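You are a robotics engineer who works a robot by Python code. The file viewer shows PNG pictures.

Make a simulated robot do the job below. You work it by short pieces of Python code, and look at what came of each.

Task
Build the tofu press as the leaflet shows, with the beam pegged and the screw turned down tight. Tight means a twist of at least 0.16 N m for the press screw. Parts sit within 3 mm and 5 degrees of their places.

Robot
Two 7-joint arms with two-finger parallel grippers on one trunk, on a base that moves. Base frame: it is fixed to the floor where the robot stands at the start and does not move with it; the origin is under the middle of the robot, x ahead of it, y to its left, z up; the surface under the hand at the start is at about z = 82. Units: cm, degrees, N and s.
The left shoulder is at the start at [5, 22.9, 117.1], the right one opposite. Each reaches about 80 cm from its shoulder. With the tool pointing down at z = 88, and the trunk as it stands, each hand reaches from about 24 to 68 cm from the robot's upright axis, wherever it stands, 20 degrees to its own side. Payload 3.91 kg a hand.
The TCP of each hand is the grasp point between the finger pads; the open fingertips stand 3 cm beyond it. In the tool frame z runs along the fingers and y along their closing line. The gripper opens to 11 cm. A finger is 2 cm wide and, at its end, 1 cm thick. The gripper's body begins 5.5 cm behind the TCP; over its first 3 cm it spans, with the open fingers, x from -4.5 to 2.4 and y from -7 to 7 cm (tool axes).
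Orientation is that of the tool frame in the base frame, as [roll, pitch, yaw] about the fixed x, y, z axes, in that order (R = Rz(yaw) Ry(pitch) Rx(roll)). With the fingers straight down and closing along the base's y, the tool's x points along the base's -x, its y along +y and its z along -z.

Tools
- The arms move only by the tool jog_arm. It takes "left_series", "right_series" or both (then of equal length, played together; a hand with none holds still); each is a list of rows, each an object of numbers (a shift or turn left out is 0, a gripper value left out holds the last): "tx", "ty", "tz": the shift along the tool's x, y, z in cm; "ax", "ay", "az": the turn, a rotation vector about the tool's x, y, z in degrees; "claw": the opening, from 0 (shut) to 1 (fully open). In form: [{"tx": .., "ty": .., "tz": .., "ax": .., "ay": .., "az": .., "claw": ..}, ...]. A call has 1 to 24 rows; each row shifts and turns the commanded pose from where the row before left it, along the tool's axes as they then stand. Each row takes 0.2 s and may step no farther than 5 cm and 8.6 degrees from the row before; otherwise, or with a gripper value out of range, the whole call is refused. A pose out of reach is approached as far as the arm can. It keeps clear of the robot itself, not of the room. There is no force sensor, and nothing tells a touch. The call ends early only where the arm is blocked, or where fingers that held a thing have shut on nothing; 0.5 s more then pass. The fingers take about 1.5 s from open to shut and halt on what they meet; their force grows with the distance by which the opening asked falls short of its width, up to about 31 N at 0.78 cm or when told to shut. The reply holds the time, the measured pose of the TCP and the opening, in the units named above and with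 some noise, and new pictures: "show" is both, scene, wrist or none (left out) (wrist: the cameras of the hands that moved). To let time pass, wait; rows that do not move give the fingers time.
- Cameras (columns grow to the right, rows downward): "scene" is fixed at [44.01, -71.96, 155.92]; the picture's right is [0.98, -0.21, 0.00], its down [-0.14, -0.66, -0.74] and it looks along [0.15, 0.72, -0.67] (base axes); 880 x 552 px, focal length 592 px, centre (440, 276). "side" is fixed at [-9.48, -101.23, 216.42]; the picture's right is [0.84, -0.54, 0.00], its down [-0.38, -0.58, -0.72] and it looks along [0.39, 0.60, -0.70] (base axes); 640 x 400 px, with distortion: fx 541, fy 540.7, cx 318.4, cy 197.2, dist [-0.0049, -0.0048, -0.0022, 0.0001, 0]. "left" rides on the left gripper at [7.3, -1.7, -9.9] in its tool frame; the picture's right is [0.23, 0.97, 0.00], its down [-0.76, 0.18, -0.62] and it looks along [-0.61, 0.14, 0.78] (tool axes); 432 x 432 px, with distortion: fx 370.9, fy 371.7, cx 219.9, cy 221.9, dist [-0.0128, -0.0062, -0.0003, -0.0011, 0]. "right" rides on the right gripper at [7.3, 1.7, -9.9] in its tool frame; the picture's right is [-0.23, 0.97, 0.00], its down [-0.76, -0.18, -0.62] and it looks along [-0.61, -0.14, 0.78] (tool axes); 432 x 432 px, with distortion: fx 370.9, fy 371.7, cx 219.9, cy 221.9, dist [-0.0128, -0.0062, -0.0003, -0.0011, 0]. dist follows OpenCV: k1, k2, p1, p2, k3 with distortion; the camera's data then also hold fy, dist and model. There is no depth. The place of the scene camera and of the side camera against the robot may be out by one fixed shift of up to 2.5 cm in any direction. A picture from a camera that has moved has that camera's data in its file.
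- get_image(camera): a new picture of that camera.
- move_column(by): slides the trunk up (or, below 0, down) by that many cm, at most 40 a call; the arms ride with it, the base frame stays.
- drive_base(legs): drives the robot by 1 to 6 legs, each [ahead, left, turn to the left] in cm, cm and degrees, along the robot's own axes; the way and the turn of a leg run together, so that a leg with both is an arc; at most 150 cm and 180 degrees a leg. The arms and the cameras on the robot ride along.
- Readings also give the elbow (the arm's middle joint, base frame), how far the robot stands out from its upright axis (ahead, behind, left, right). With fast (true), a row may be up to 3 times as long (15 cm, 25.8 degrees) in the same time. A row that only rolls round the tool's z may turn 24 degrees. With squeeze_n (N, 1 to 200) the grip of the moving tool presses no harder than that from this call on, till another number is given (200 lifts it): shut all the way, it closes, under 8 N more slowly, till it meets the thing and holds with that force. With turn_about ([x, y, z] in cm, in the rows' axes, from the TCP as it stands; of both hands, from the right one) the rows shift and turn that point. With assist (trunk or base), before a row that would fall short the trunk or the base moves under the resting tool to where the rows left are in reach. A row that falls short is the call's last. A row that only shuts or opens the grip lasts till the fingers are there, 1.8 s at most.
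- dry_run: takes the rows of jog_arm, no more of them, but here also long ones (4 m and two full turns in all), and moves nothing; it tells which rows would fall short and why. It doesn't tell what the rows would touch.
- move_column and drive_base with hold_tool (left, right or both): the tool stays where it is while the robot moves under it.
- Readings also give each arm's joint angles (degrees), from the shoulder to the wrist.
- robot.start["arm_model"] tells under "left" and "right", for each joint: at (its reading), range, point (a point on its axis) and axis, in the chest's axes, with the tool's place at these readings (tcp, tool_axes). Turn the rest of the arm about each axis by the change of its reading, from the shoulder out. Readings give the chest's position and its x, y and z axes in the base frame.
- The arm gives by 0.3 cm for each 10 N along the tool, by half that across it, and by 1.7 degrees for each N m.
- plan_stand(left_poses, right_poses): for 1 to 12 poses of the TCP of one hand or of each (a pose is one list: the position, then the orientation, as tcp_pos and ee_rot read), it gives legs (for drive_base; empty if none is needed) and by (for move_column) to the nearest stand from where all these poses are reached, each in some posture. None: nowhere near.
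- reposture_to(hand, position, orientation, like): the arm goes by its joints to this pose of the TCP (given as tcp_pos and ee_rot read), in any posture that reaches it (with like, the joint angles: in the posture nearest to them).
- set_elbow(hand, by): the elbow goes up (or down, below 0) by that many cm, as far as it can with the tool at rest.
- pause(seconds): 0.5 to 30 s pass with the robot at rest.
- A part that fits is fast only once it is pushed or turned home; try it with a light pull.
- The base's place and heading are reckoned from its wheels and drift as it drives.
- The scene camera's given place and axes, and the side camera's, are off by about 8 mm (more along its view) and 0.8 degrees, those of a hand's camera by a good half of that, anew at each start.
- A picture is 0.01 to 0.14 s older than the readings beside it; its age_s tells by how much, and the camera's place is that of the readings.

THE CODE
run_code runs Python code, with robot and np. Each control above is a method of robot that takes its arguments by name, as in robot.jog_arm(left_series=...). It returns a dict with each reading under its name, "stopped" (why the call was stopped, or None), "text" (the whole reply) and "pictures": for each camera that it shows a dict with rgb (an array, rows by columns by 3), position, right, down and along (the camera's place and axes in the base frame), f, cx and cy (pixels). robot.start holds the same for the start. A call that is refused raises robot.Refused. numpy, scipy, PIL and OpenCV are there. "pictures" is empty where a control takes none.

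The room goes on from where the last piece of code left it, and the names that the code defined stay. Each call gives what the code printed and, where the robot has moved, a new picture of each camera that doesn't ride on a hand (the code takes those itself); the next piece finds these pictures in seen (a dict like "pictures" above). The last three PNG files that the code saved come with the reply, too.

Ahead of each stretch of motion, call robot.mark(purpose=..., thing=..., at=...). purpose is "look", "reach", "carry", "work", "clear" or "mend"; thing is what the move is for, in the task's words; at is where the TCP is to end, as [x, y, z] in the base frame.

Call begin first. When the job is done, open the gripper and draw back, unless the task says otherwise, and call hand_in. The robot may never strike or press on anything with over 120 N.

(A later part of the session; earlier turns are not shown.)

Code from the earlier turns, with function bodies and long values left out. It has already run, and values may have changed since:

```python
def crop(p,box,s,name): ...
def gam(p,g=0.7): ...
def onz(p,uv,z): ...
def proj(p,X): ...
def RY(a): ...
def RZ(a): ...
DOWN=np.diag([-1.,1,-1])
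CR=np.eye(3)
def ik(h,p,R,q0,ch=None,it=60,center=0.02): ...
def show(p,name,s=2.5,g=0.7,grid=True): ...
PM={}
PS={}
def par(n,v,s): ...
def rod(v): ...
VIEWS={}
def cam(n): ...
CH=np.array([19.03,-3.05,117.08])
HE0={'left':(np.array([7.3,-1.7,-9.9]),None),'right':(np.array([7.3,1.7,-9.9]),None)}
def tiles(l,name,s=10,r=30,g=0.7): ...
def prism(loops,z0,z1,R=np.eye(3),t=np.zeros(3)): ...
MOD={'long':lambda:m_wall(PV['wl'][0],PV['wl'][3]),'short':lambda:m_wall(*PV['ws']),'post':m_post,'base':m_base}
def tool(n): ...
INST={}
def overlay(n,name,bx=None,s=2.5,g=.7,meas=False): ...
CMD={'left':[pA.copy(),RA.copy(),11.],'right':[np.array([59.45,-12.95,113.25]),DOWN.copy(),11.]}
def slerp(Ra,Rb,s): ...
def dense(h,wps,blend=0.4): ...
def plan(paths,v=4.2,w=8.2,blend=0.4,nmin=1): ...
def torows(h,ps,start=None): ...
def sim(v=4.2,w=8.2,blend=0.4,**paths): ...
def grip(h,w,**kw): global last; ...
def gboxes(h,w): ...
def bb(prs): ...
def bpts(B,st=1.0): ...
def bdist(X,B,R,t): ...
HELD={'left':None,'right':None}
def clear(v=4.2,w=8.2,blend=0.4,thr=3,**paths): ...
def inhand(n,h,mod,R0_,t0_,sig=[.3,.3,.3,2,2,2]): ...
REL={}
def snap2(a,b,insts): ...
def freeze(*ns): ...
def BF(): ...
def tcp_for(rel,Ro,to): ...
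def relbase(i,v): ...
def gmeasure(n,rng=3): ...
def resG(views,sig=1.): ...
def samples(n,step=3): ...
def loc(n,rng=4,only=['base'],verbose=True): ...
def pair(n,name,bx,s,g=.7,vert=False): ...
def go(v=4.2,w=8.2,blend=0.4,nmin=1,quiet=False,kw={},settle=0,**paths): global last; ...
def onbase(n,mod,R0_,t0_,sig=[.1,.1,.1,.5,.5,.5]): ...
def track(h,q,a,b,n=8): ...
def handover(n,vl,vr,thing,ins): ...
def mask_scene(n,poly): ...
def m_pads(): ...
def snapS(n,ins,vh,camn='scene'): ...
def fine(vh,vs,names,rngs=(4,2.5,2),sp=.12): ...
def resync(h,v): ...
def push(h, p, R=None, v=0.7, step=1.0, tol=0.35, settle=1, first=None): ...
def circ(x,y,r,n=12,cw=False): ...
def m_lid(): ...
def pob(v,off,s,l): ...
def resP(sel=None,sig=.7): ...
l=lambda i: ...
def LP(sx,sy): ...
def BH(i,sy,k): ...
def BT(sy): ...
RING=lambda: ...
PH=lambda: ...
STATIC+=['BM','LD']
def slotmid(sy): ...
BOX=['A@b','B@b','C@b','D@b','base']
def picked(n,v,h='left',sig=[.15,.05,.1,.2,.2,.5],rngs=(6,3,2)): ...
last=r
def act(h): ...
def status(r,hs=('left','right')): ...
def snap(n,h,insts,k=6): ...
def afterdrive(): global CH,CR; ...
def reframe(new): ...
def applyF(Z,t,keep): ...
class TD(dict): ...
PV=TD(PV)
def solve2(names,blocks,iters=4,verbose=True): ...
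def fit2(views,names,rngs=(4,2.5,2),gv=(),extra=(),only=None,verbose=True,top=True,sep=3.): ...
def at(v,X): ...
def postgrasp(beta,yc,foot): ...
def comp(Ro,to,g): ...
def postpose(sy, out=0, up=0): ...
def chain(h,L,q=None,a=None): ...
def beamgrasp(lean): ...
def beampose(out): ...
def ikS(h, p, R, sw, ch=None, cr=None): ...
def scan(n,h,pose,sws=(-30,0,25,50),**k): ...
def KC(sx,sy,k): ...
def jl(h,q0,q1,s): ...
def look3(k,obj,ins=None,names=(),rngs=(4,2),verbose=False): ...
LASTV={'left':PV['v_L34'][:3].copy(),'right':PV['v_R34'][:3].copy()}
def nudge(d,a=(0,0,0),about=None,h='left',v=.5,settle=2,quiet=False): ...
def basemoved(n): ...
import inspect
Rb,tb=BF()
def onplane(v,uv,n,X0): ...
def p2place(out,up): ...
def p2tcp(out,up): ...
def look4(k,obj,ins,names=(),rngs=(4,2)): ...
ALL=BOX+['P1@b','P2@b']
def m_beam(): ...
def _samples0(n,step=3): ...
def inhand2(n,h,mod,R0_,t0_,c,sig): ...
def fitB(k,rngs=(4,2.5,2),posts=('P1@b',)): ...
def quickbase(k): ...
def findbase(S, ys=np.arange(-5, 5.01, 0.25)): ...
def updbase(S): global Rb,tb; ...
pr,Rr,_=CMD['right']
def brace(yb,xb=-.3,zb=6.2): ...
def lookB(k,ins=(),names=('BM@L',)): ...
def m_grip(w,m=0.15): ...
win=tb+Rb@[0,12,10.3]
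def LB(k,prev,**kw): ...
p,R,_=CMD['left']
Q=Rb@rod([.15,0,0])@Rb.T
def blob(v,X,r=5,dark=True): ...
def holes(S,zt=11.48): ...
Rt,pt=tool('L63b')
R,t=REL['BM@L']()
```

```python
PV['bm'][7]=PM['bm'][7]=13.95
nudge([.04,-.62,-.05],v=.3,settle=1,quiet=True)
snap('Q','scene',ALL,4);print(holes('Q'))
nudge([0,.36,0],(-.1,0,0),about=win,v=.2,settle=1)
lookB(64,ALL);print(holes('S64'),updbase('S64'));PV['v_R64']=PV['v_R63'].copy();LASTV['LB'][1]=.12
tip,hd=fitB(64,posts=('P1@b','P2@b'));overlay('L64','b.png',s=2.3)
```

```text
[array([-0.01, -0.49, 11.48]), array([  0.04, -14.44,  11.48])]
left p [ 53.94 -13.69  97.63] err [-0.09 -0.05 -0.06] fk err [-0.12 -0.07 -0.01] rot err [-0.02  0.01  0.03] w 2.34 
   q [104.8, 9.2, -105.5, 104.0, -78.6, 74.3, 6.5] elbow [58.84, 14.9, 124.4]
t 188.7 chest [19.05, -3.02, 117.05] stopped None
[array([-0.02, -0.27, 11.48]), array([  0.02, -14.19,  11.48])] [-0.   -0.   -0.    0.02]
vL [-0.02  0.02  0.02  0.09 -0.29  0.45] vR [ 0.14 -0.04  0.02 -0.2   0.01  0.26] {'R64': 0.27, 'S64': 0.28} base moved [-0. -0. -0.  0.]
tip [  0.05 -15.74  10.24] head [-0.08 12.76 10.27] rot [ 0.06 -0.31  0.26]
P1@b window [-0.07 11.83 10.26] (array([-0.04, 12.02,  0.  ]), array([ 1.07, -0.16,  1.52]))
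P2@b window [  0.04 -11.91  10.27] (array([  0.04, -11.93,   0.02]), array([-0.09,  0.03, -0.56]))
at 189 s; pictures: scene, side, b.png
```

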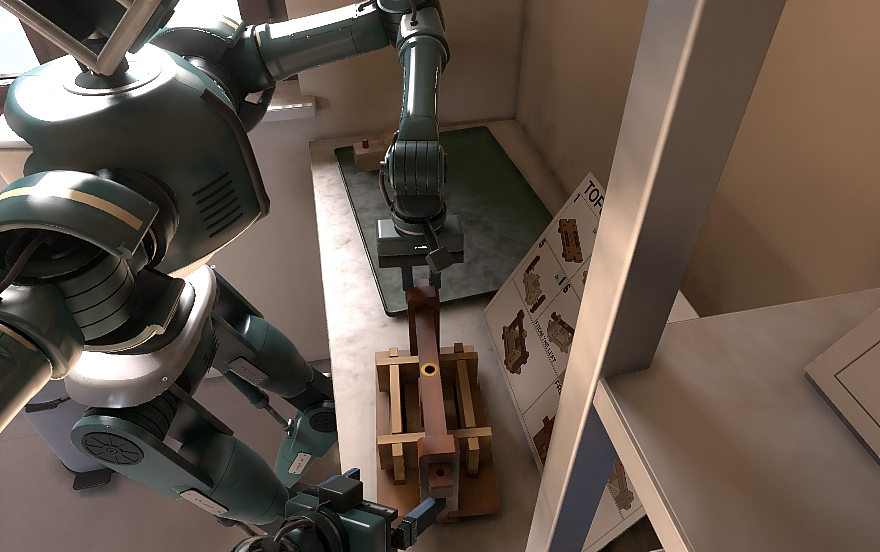

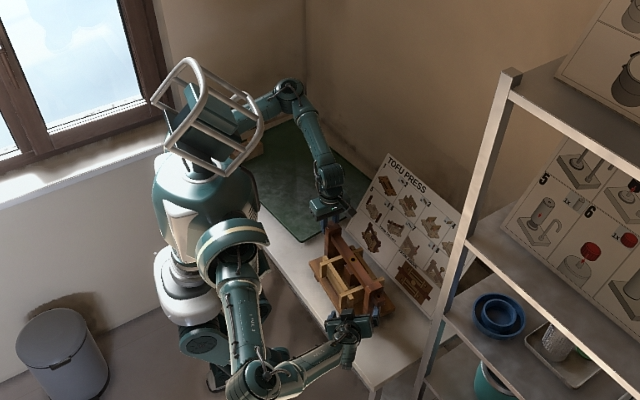

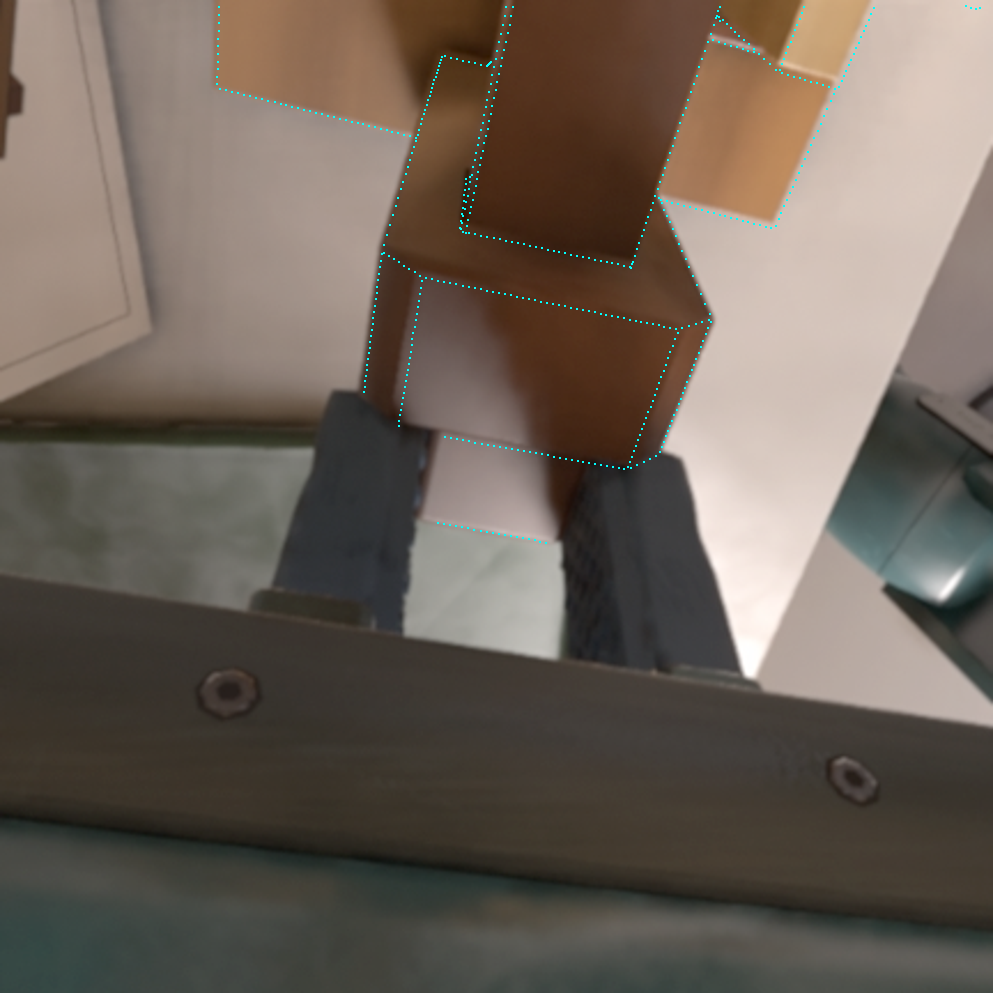

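```python
nudge([0,.21,0],v=.2,settle=2)
lookB(65,ALL);print(holes('S65'),updbase('S65'));PV['v_R65']=PV['v_R64'].copy()
tip,hd=fitB(65,posts=('P1@b','P2@b'))
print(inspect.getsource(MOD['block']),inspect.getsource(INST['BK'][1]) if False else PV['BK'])
c=cam('S65');tiles([at('S50',np.array([55.5,44,87]))],'a.png',s=14,r=34);crop(gam(VIEWS['L1']['p'],.6),(352,100,432,240),7,'b.png')
```

```text
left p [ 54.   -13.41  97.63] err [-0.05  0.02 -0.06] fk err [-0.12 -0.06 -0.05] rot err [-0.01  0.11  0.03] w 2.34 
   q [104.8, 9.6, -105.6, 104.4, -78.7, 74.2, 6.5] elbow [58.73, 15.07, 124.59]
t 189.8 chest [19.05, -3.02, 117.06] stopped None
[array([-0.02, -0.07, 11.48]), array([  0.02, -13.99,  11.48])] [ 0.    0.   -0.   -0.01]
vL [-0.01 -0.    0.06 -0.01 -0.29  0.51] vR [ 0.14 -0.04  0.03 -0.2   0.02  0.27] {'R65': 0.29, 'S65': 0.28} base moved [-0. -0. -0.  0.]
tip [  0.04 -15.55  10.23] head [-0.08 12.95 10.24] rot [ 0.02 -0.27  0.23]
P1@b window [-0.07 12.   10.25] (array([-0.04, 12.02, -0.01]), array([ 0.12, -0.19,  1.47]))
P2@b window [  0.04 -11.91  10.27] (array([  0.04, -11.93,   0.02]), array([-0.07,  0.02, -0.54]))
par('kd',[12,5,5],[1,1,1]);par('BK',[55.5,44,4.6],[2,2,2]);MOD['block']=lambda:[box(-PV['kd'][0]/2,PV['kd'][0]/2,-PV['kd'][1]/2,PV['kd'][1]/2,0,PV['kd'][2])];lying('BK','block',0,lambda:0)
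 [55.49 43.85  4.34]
at 190 s; pictures: scene, side, a.png, b.png
```

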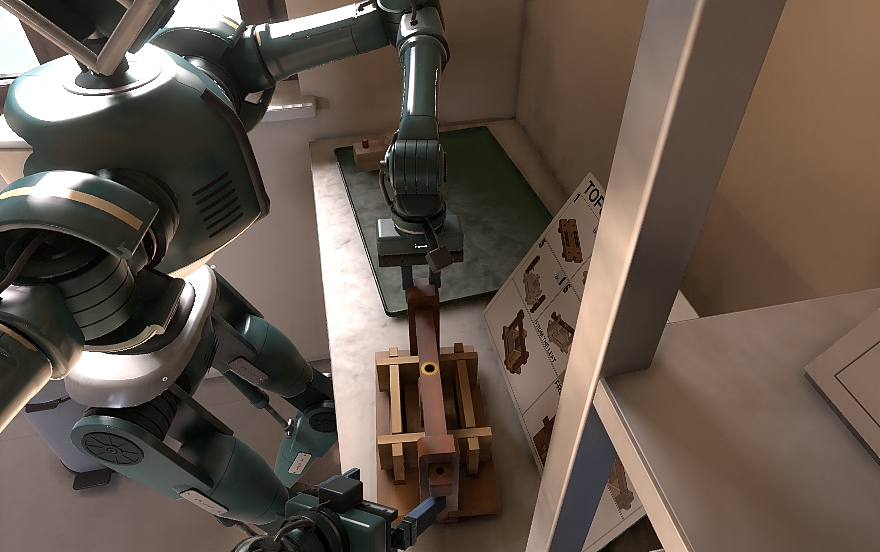

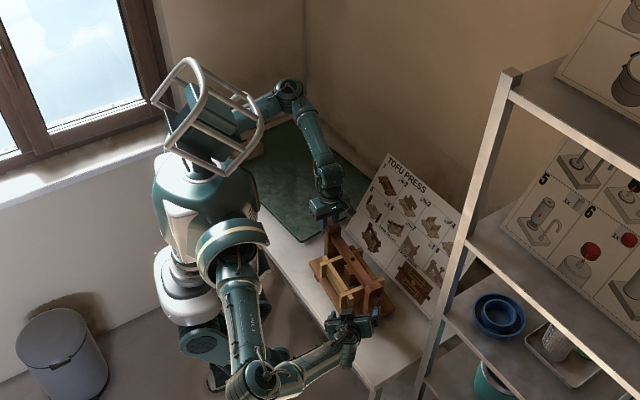

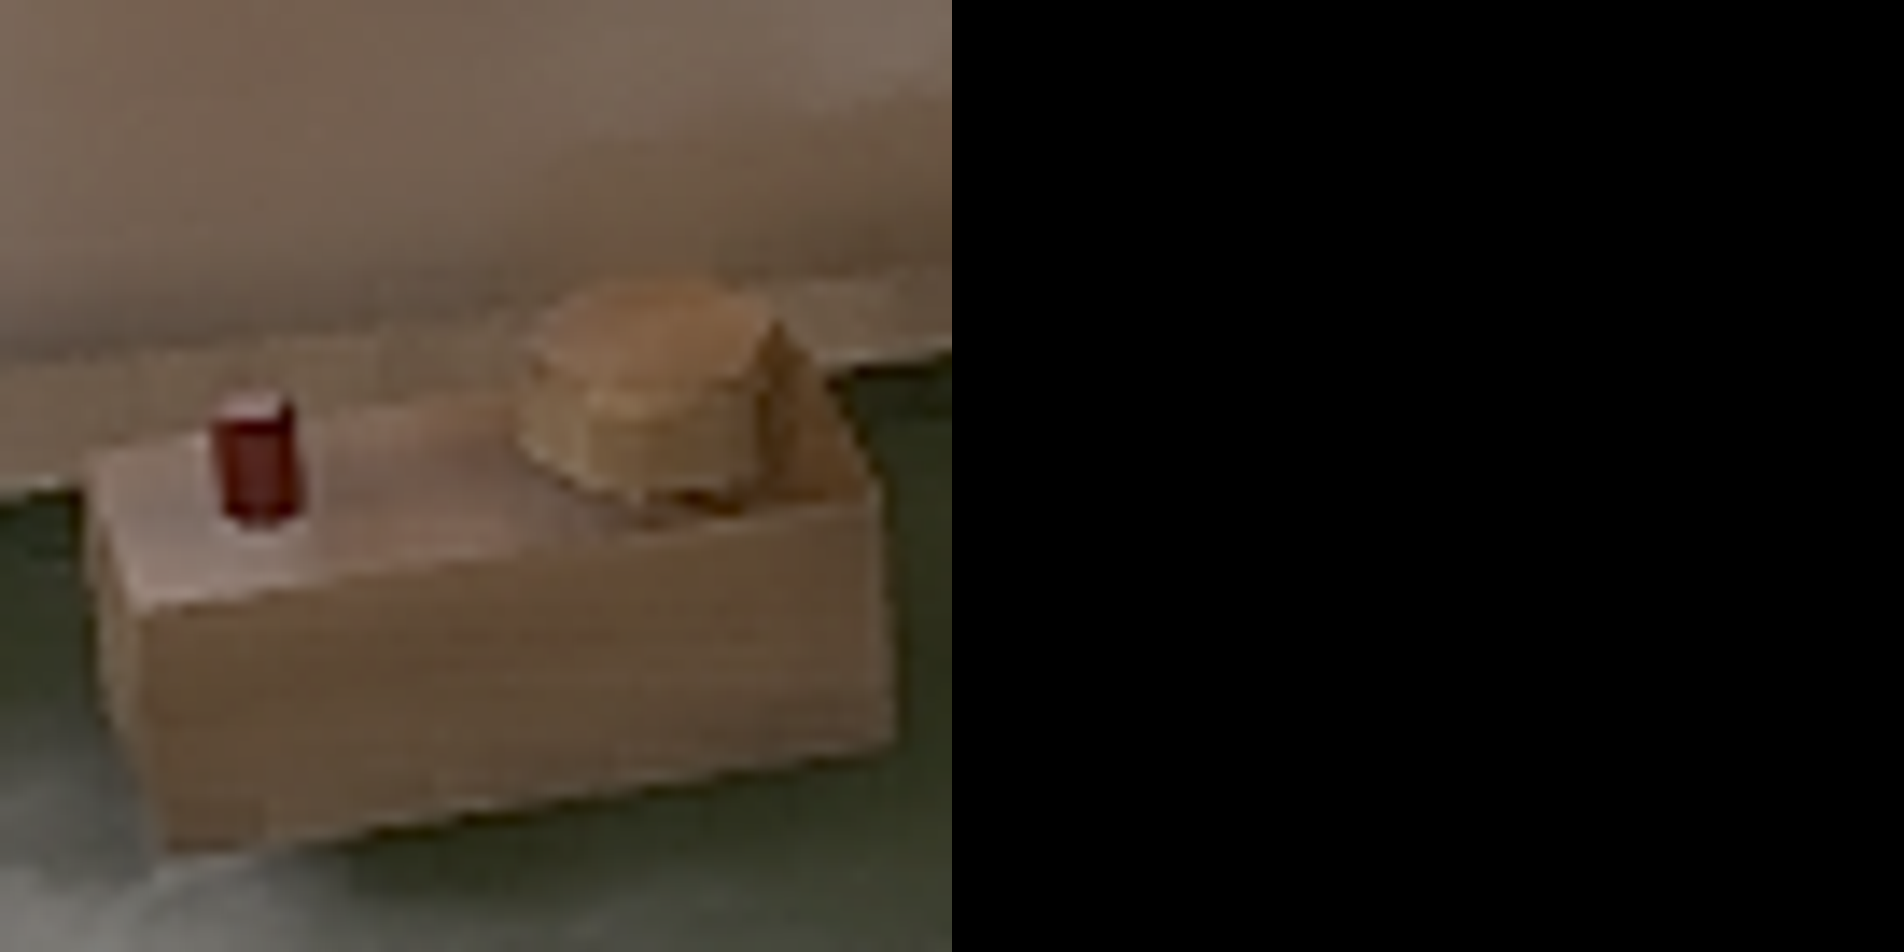

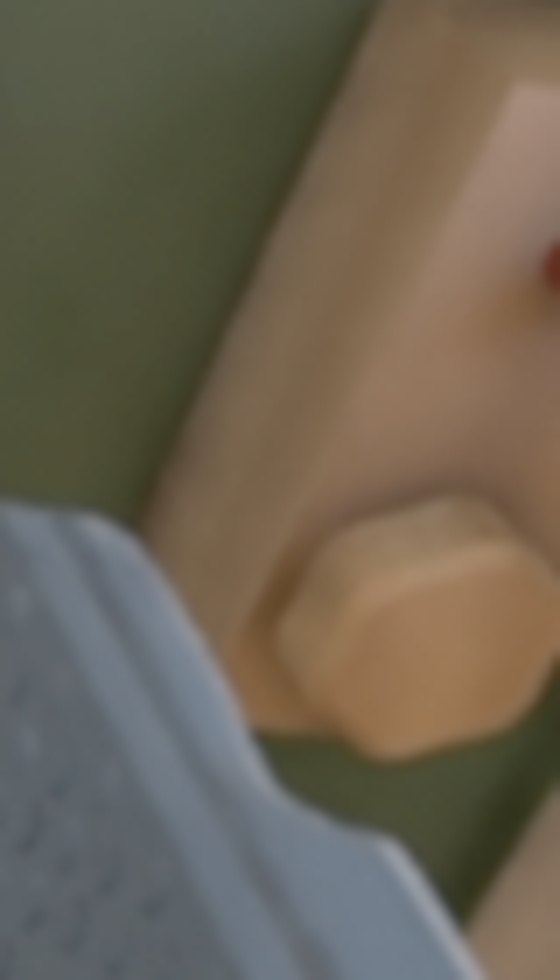

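```python
show(VIEWS['R0']['p'],'a.png',2.6);show(VIEWS['R1']['p'],'b.png',2.6)
Hp=tb+Rb@[0.02,-13.99,11.44];Hs=tb+Rb@[0,-.07,11.44];D83=Rb@RZ(90)@DOWN
Robs=Rr;pobs=np.array([39.5,-43.5,98.])
for st in[(19,-3,-12.3),(19,-8,-30),(19,-12,-25),(19,-16,-15),(19,-15,-22)]:
    k=dict(ch=np.array([st[0],st[1],117.1]),cr=RZ(st[2]));print(st)
    scan(' peg place','left',(Hp+[0,-.4,3.2],D83),sws=(0,15,30),**k);scan(' screw pick','left',(np.array([58.4,44.6,90.5]),D83),sws=(0,15,30),**k)
    scan(' screw','left',(Hs+[0,0,4],D83),sws=(0,15,30),**k);scan(' obs','right',(pobs,Robs),sws=(-20,0,20),**k)
print({k:v for k,v in last.items() if 'stand' in k or 'base' in k})
```

```text
(19, -3, -12.3)
 peg place  far far far
 screw pick  |0: [ 114  107 -121  105  -99   84  -85] m=26 |15: [ 70 104 -89 105 -90  72 -84] m=39 |30: [ 28 107 -57 105 -81  60 -85] m=39
 screw  |0: [ 92 -15 -88  72 -88  92   3] m=8 |15: [101 -16 -98  72 -76  83   1] m=7 |30: [ 110  -17 -107   72  -64   75   -2] m=6
 obs  |-20: [-52  46  54 128 -66  68 100] m=14 |0: [ 104  124 -117  128  -52   52   89] m=16 |20: [ 251   61 -278  128  -30   40   70] m=-131
(19, -8, -30)
 peg place  |0: [ 92 -11 -89  65 -89  92   9] m=12 |15: [ 100  -11 -100   65  -76   83    8] m=12 |30: [ 107  -14 -111   65  -63   76    5] m=9
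 screw pick  |0: [ 100  135 -104   98  -98   83 -103] m=12 |15: [  84  132 -103   98  -88   72 -102] m=15 |30: [  67  130 -101   98  -78   61 -104] m=17
 screw  |0: [ 92  16 -88 103 -87  92  20] m=23 |15: [ 104   15 -101  103  -78   80   19] m=35 |30: [ 116   12 -113  103  -68   69   15] m=34
 obs  |-20: [-188  115  182  129  -75   56  113] m=-122 |0: [ -1  82 -14 129 -61  39 104] m=15 |20: [ 327  101 -351  129  -33   26   81] m=-204
(19, -12, -25)
 peg place  |0: [ 92 -10 -89  73 -89  92  10] m=13 |15: [100 -10 -99  73 -77  83   9] m=13 |30: [ 109  -12 -110   73  -64   74    6] m=11
 screw pick  |0: [ 102  126 -106   89  -97   83 -108] m=21 |15: [  84  124 -102   89  -86   73 -107] m=23 |30: [  65  122  -97   89  -75   62 -109] m=25
 screw  |0: [ 92  17 -88 107 -87  92  19] m=23 |15: [ 105   16 -100  107  -78   80   17] m=35 |30: [ 116   12 -112  107  -69   68   14] m=35
 obs  |-20: [-25  62  16 138 -82  53 120] m=6 |0: [-45  79  27 138 -71  35 114] m=6 |20: [ 185   81 -211  138  -45   19   91] m=-64
(19, -16, -15)
 peg place  |0: [ 92 -15 -88  74 -89  92   7] m=8 |15: [101 -15 -98  74 -77  82   5] m=8 |30: [ 110  -17 -108   74  -64   74    2] m=6
 screw pick  |0: [ 111  110 -115   79  -96   83 -111] m=32 |15: [  82  107  -99   79  -84   74 -111] m=40 |30: [  49  107  -79   79  -72   64 -113] m=40
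 screw  |0: [ 92  12 -88 107 -87  92  13] m=23 |15: [104  11 -99 107 -78  80  11] m=34 |30: [ 116    8 -110  107  -68   68    8] m=31
 obs  |-20: [ 131  131 -145  150  -89   53  123] m=-6 |0: [ 108  116 -131  150  -83   33  121] m=-6 |20: [ 61 109 -94 150 -68  14 109] m=-6
(19, -15, -22)
 peg place  |0: [ 92  -8 -89  79 -89  92  11] m=15 |15: [101  -8 -99  79 -77  82  10] m=15 |30: [ 110  -11 -109   79  -65   73    7] m=12
 screw pick  |0: [ 104  120 -108   82  -96   83 -112] m=27 |15: [  84  118 -102   82  -85   73 -112] m=29 |30: [  63  116  -95   82  -73   64 -114] m=31
 screw  |0: [ 92  18 -88 111 -87  92  18] m=23 |15: [ 105   18 -100  111  -78   80   16] m=33 |30: [ 117   14 -113  111  -69   68   12] m=33
 obs  |-20: [ 147  121 -160  145  -89   51  126] m=-13 |0: [ 125  104 -146  145  -82   32  123] m=-1 |20: [ 20 100 -49 145 -62  13 108] m=-1
{'stands out': [42.2, 29.5, 31.8, 59.8]}
at 190 s; pictures: a.png, b.png
```

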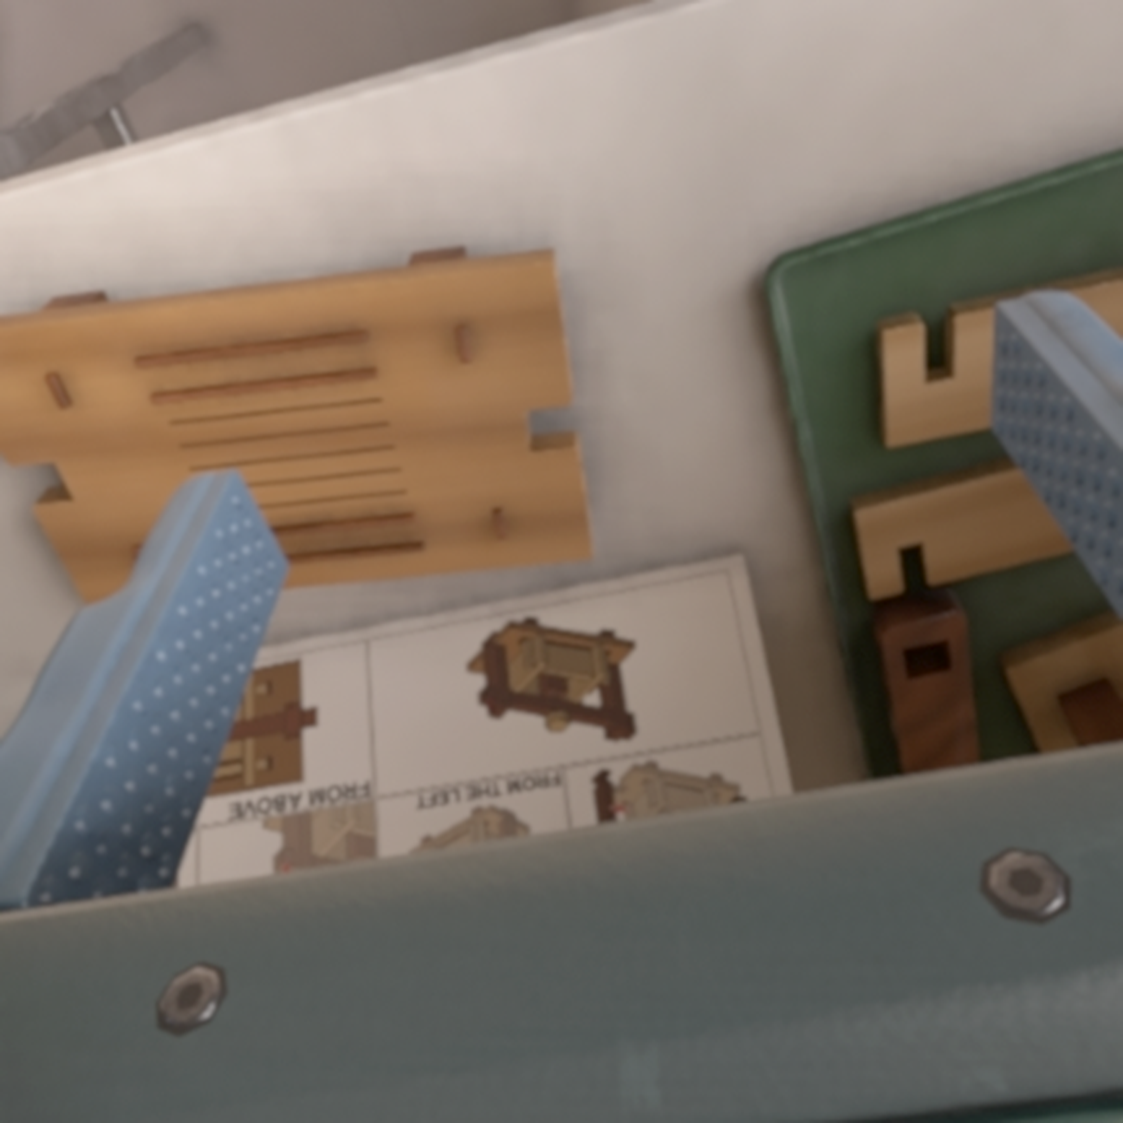

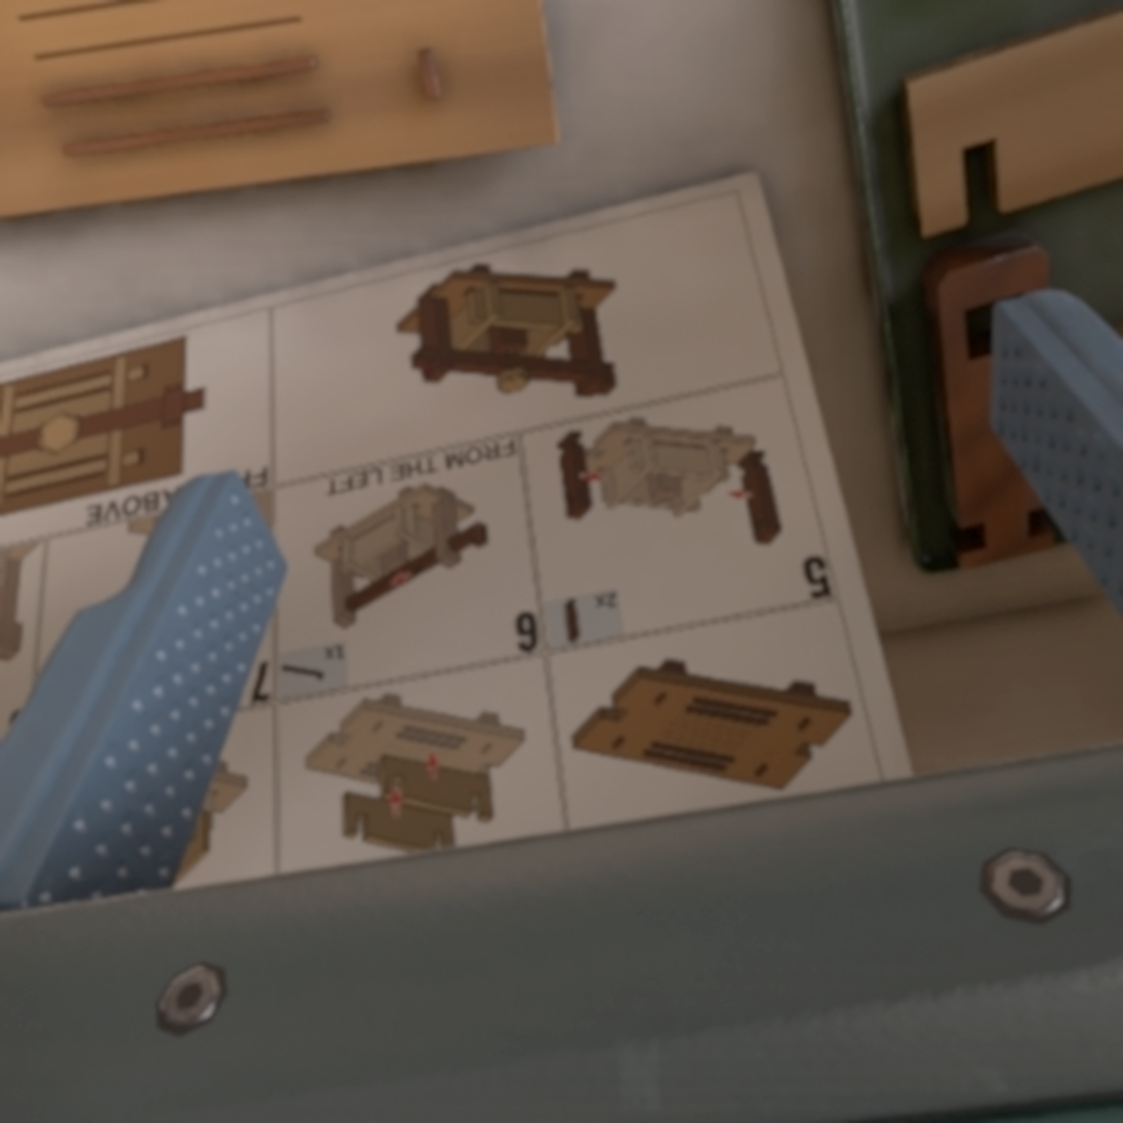

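```python
R,t=beampose(-.07);t[2]=tb[2]+10.23;onbase('BM@b','beam',Rb.T@R,Rb.T@(t-tb),[.1,.3,.05,.3,.5,.3]);ALL=BOX+['P1@b','P2@b','BM@b']
PV['bm'][3]=13.2;PV['bm'][4]=15.05;PM['bm']=PV['bm'].copy()
oR,RcR=HE0['right']
def obspose(cb,az,el):
    a=Rb.T@Rr@RcR[:,2];az0=np.degrees(np.arctan2(a[1],a[0]));el0=np.degrees(np.arcsin(a[2]))
    R=Rb@RZ(az)@RY(-(el-el0))@RZ(-az0)@Rb.T@Rr;return tb+Rb@np.array(cb,float)-R@oR,R
pobs,Robs=obspose([-18.5,-24.5,13.],40.5,-3);print(pobs,Rb.T@(pobs-tb))
HELD['left']=None;STATIC.append('BM@b');CMD['left'][2]=4.2
p0,R0_,_=CMD['left'];PEG=np.array([51.9,43.7,88.65]);ppre=PEG+[0,-.35,6.5]
pathL=[(p0+[0,1,7],R0_,4.2),(np.array([55,15,104.]),R0_,4.),(ppre+[0,-2,4],D83,3.6),(ppre,D83,3.6)]
pr=CMD['right'][0];pathR=[(pr+Rb@[-3,-2.5,0],Rr),(pobs+[0,-1,-3],slerp(Rr,Robs,.7)),(pobs,Robs)]
sim(left=pathL,right=pathR);clear(left=pathL,right=pathR,thr=5);CMD['left'][2]=0
q=chain('right',[('o',(pobs,Robs))]);sv=CH.copy(),CR.copy()
for s in np.linspace(0,1,11):
    CH=sv[0]+[0,-5*s,0];CR=RZ(-12.3-17.7*s);q,e,el=ik('right',pobs,Robs,q,it=12)
print(q.round(0),e,el);CH,CR=sv
```

```text
[ 41.27 -42.79  97.21] [ -9.07 -16.47  12.05]
rows 17
left end [ 104.  119. -104.  119.  -97.   92.  -83.] min [ 104.   11. -105.  105.  -97.   76.  -83.] max [ 116.  119. -100.  137.  -72.  101.    6.] err 0.0 elbow [ 22.28  48.43 113.53]
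right end [ 55. 118. -85. 137. -51.  20. 100.] min [  55.  104. -124.  124.  -51.   20.   64.] max [ 87. 118. -85. 137. -33.  29. 100.] err 0.0 elbow [  2.72 -51.88 124.58]
every row is in reach
clearance {('left', 'P1@b'): (0.12, '1/32'), ('left', 'BM@b'): (0.88, '1/32'), ('right', 'tray'): (3.63, '1/32'), ('right', 'base'): (2.49, '1/32'), ('right', 'A@b'): (4.37, '1/32'), ('right', 'C@b'): (2.85, '1/32'), ('right', 'P2@b'): (0.12, '1/32'), ('right', 'BM@b'): (0.9, '1/32'), ('left', 'block'): (3.07, '32/32')}
right o [ 41.3 -42.8  97.2] [ 67. 118. -93. 137. -60.  25. 109.] 0.0 elbow [  1. -52. 122.] wrist [ 29. -50. 110.] j6min 23.0
[ 58.  84. -74. 136. -95.  33. 148.] 7.475195858674087e-14 [  0.73 -59.27 114.78]
at 190 s; pictures: scene, side
```

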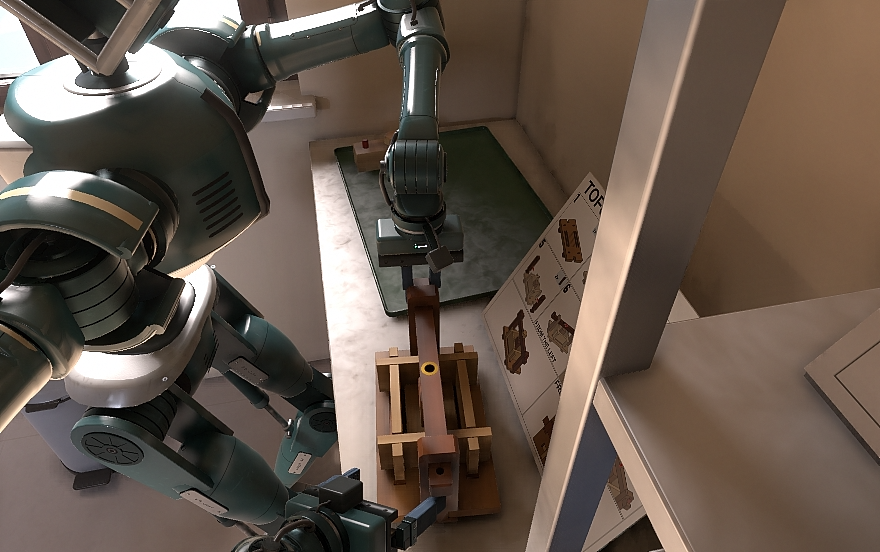

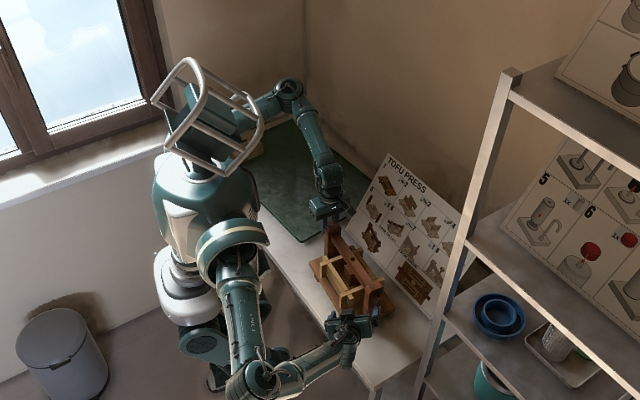

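```python
for cb,az,el in[([-17.5,-28.5,12.5],48,1),([-19,-29,12.5],46,3),([-20,-30,12.5],46,3)]:
    pobs,Robs=obspose(cb,az,el);q=chain('right',[('o',(pobs,Robs))]);sv=CH.copy(),CR.copy()
    for s in np.linspace(0,1,11):
        CH=sv[0]+[0,-5*s,0];CR=RZ(-12.3-17.7*s);q,e,el_=ik('right',pobs,Robs,q,it=12)
    CH,CR=sv;X=bpts(gboxes('right',11))@Robs.T+pobs
    c=dict(cam('R65'));c['position']=pobs+Robs@oR;c['right'],c['down'],c['along']=(Robs@RcR).T
    print('   after drive',q.round(0),el_.round(0),'gap to left hand',bdist(X,gboxes('left',3),D83,Hp+[0,-.4,3.2]),proj(c,np.array([Hp,Hp+[0,0,4],Hs,Hs+[0,0,6],Hs-[0,0,4.2]])).round(0).tolist())
```

```text
right o [ 40.8 -45.6  97.6] [  79.  118. -101.  127.  -45.   39.   87.] 0.0 elbow [  1. -51. 119.] wrist [ 29. -55. 109.] j6min 25.0
   after drive [ 73.  86. -90. 127. -64.  33. 112.] [ -0. -59. 116.] gap to left hand 4.570555767664037 [[168.0, 193.0], [162.0, 258.0], [289.0, 210.0], [283.0, 277.0], [294.0, 163.0]]
right o [ 39.5 -46.2  98. ] [  80.  122. -102.  127.  -41.   39.   83.] 0.0 elbow [ -1. -50. 119.] wrist [ 27. -55. 109.] j6min 25.0
   after drive [ 73.  90. -90. 129. -59.  31. 107.] [ -2. -58. 117.] gap to left hand 5.619227499713767 [[173.0, 181.0], [168.0, 243.0], [293.0, 198.0], [286.0, 263.0], [298.0, 151.0]]
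right o [ 38.4 -47.1  98. ] [  81.  124. -103.  126.  -40.   42.   81.] 0.0 elbow [ -2. -49. 119.] wrist [ 26. -56. 109.] j6min 26.0
   after drive [ 73.  93. -91. 128. -55.  32. 103.] [ -3. -58. 117.] gap to left hand 6.8329068680640255 [[175.0, 182.0], [170.0, 241.0], [290.0, 198.0], [283.0, 260.0], [294.0, 154.0]]
at 190 s; pictures: none, as the robot has not moved
```

```python
pobs,Robs=obspose([-19.5,-28.3,12.6],45.5,2)
pathR=[(pr+Rb@[-2.5,-2.5,0],Rr),(pobs+[0,0,-3],slerp(Rr,Robs,.7)),(pobs,Robs)]
robot.mark(purpose='clear',thing='beam',at=pathL[0][0].tolist())
grip('left',4.2)
robot.mark(purpose='reach',thing='peg',at=(PEG+[0,-.35,1.7]).tolist())
go(left=pathL,right=pathR,settle=1)
snap('L66','left',['BK']);overlay('L66','a.png',s=2.3)
snap('S66','scene',ALL+['BK'],8);snap('R66','right',ALL);PV['v_R66']=PV['v_R57'].copy();PS['v_R66']=np.array([.15,.15,.15,.2,.2,.2])
print(updbase('S66'),holes('S66',11.44));fit2(['S66','R66'],['P1@b','P2@b','BM@b','v_R66'],rngs=(4,2),top=False,only=ALL,verbose=False)
for n in('P1@b','P2@b','BM@b'): print(n,relbase(n,'S66'))
overlay('R66','b.png',s=2.3)
```

```text
left p [ 53.96 -13.47  97.4 ] err [-0.09 -0.04 -0.29] fk err [-0.15 -0.12 -0.23] rot err [-0.01  0.11  0.03] w 4.16 
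   q [104.6, 9.5, -105.7, 104.4, -79.0, 74.0, 6.6] elbow [58.8, 14.99, 124.42]
t 190.6 chest [19.06, -3.03, 117.05] stopped None
left p [51.88 43.06 94.95] err [-0.02 -0.29 -0.2 ] fk err [-0.01 -0.16 -0.28] rot err [-0.05  0.41  0.01] w 3.56 
   q [106.4, 119.0, -106.0, 119.4, -97.5, 92.8, -83.5] elbow [22.65, 48.58, 113.0]
right p [ 39.17 -45.49  97.84] err [-0.04  0.06 -0.05] fk err [-0.04 -0.01 -0.15] rot err [-0.01  0.1   0.29] w 10.93 
   q [80.5, 122.6, -102.7, 129.0, -43.9, 38.4, 85.5] elbow [-1.42, -49.83, 119.43]
t 194.7 chest [19.06, -3.13, 117.16] stopped None
[ 0.    0.01 -0.   -0.03] [array([-0.02, -0.05, 11.44]), array([  0.01, -13.97,  11.44])]
P1@b (array([-0.03, 11.93,  0.04]), array([0.13, 0.12, 0.64]))
P2@b (array([  0.01, -11.9 ,   0.02]), array([ 0.03,  0.21, -0.22]))
BM@b (array([-0.  , -0.12, 10.23]), array([-0.03,  0.1 ,  0.14]))
at 195 s; pictures: scene, side, a.png, b.png
```

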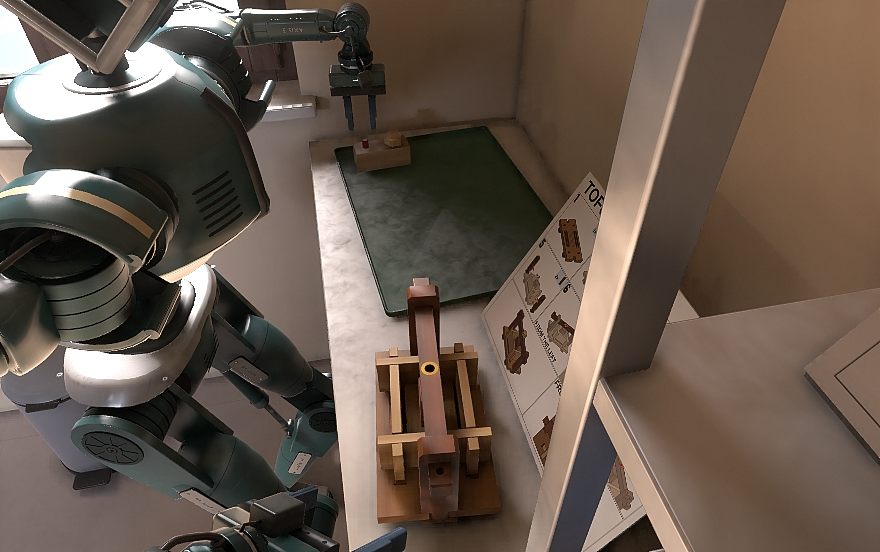

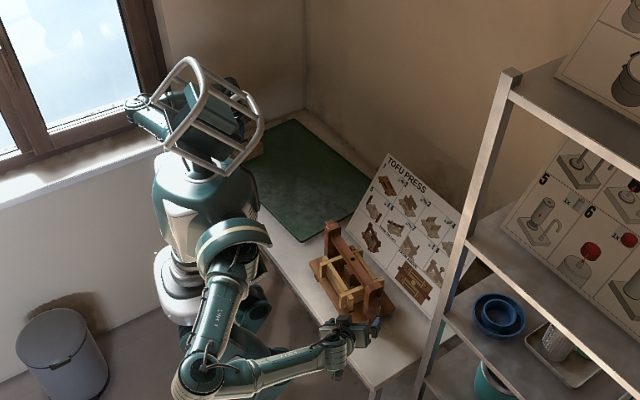

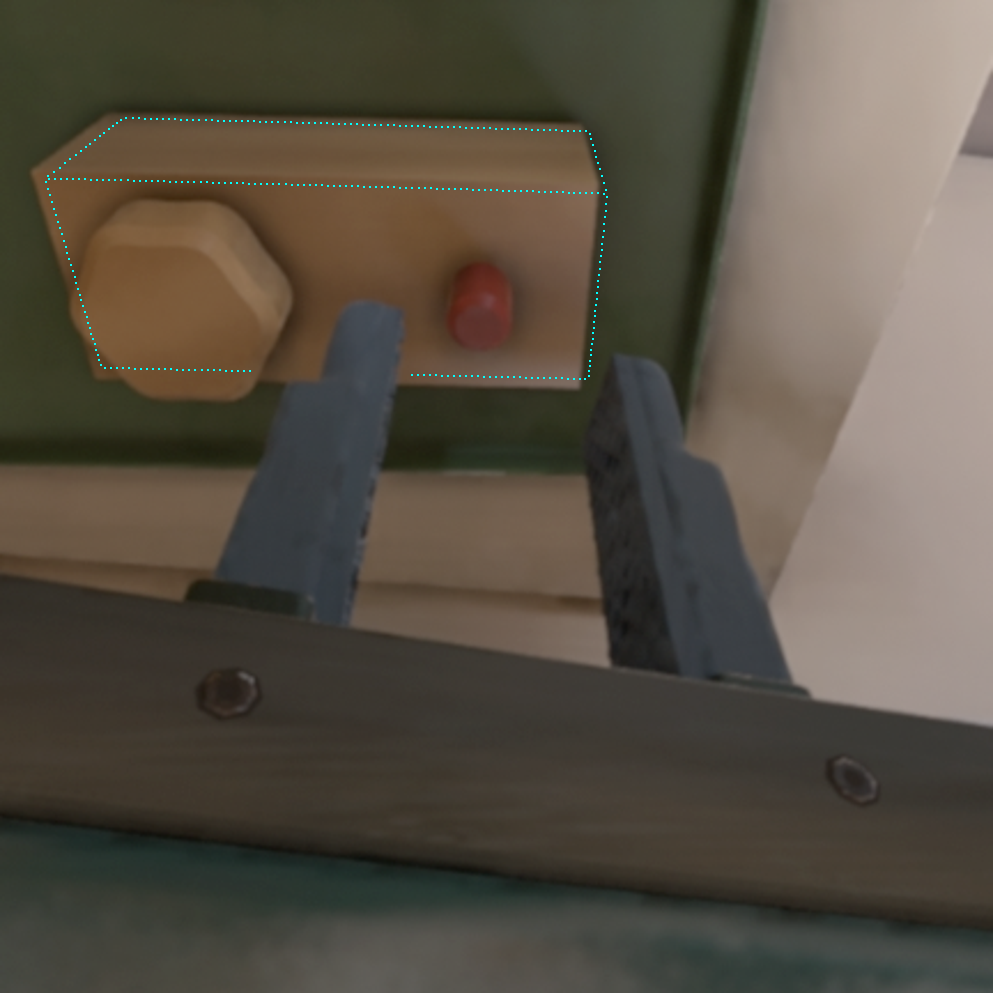

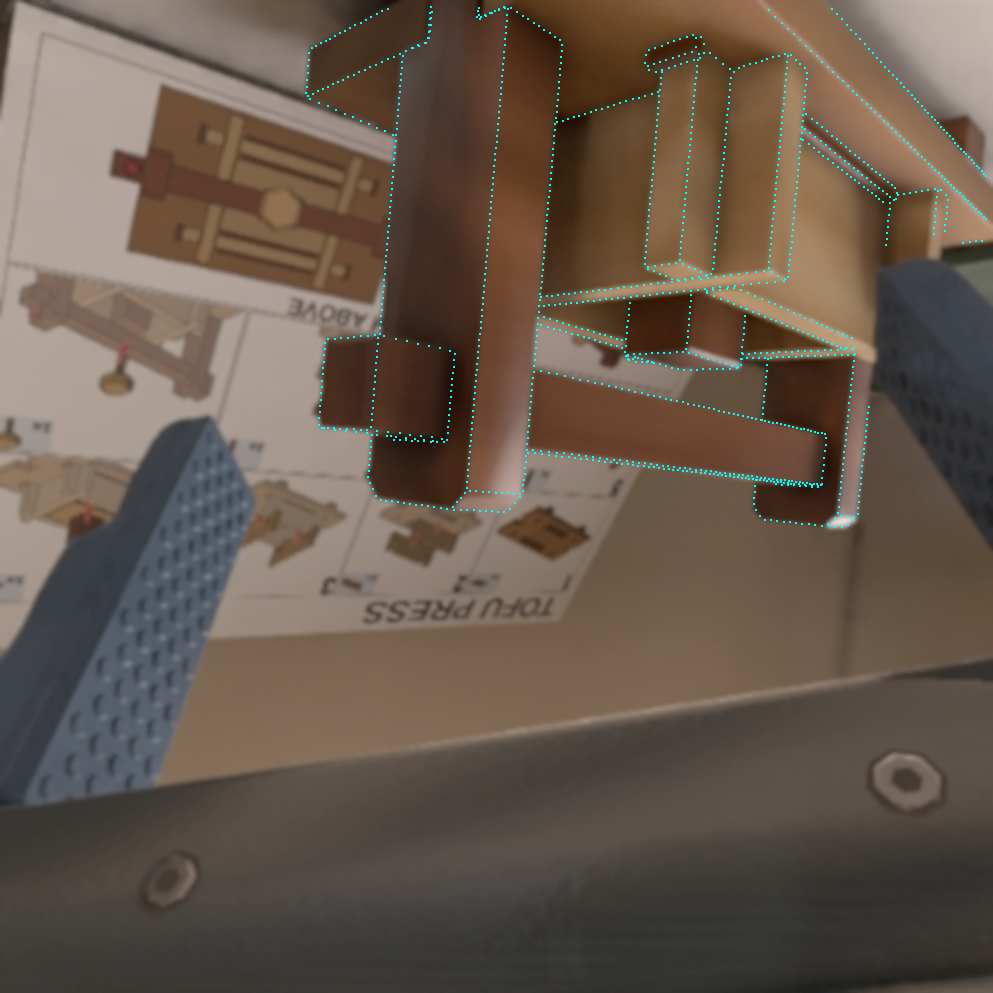

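```python
PV['BK']=np.array([55.68,43.87,4.5]);PM['BK']=PV['BK'].copy();PV['kd']=np.array([12.,5,4.76]);PM['kd']=PV['kd'].copy();PS['kd']=np.array([.3,.3,.1])
fit2(['L66'],['BK','kd'],rngs=(6,3,2),top=False)
zB=PV['zt'][0]+PV['kd'][2];c=cam('L66')
def ngon(r,n,a0=0): return [(r*np.cos(a),r*np.sin(a)) for a in np.radians(a0+np.arange(n)*360/n)]
par('pg',[.65,1.7,.37,3.],[.1,.3,.05,1])
MOD['peg']=lambda:[prism([ngon(PV['pg'][0],20)],0,PV['pg'][1]),prism([ngon(PV['pg'][2],16)],-PV['pg'][3],0)]
print(onz(c,(480/2.3,290/2.3),zB),[onz(c,(479/2.3,322/2.3),zB+h) for h in(1.4,1.7,2)])
pair('L66','a.png',(10,40,280,190),4.5,vert=True,g=.6)
crop(gam(VIEWS['R66']['p'],.7)[::-1,::-1],(432-135,432-215,432,432-105),9,'b.png')
```

```text
BK [55.72 43.96  4.56] +- [0.01 0.01 0.07]
kd [11.94  4.97  4.69] +- [0.02 0.02 0.03]
{'L66': (294, 0.14)}
[52.24 43.66 87.14] [array([52.23, 43.77, 88.54]), array([52.23, 43.62, 88.84]), array([52.24, 43.47, 89.14])]
at 195 s; pictures: a.png, b.png
```

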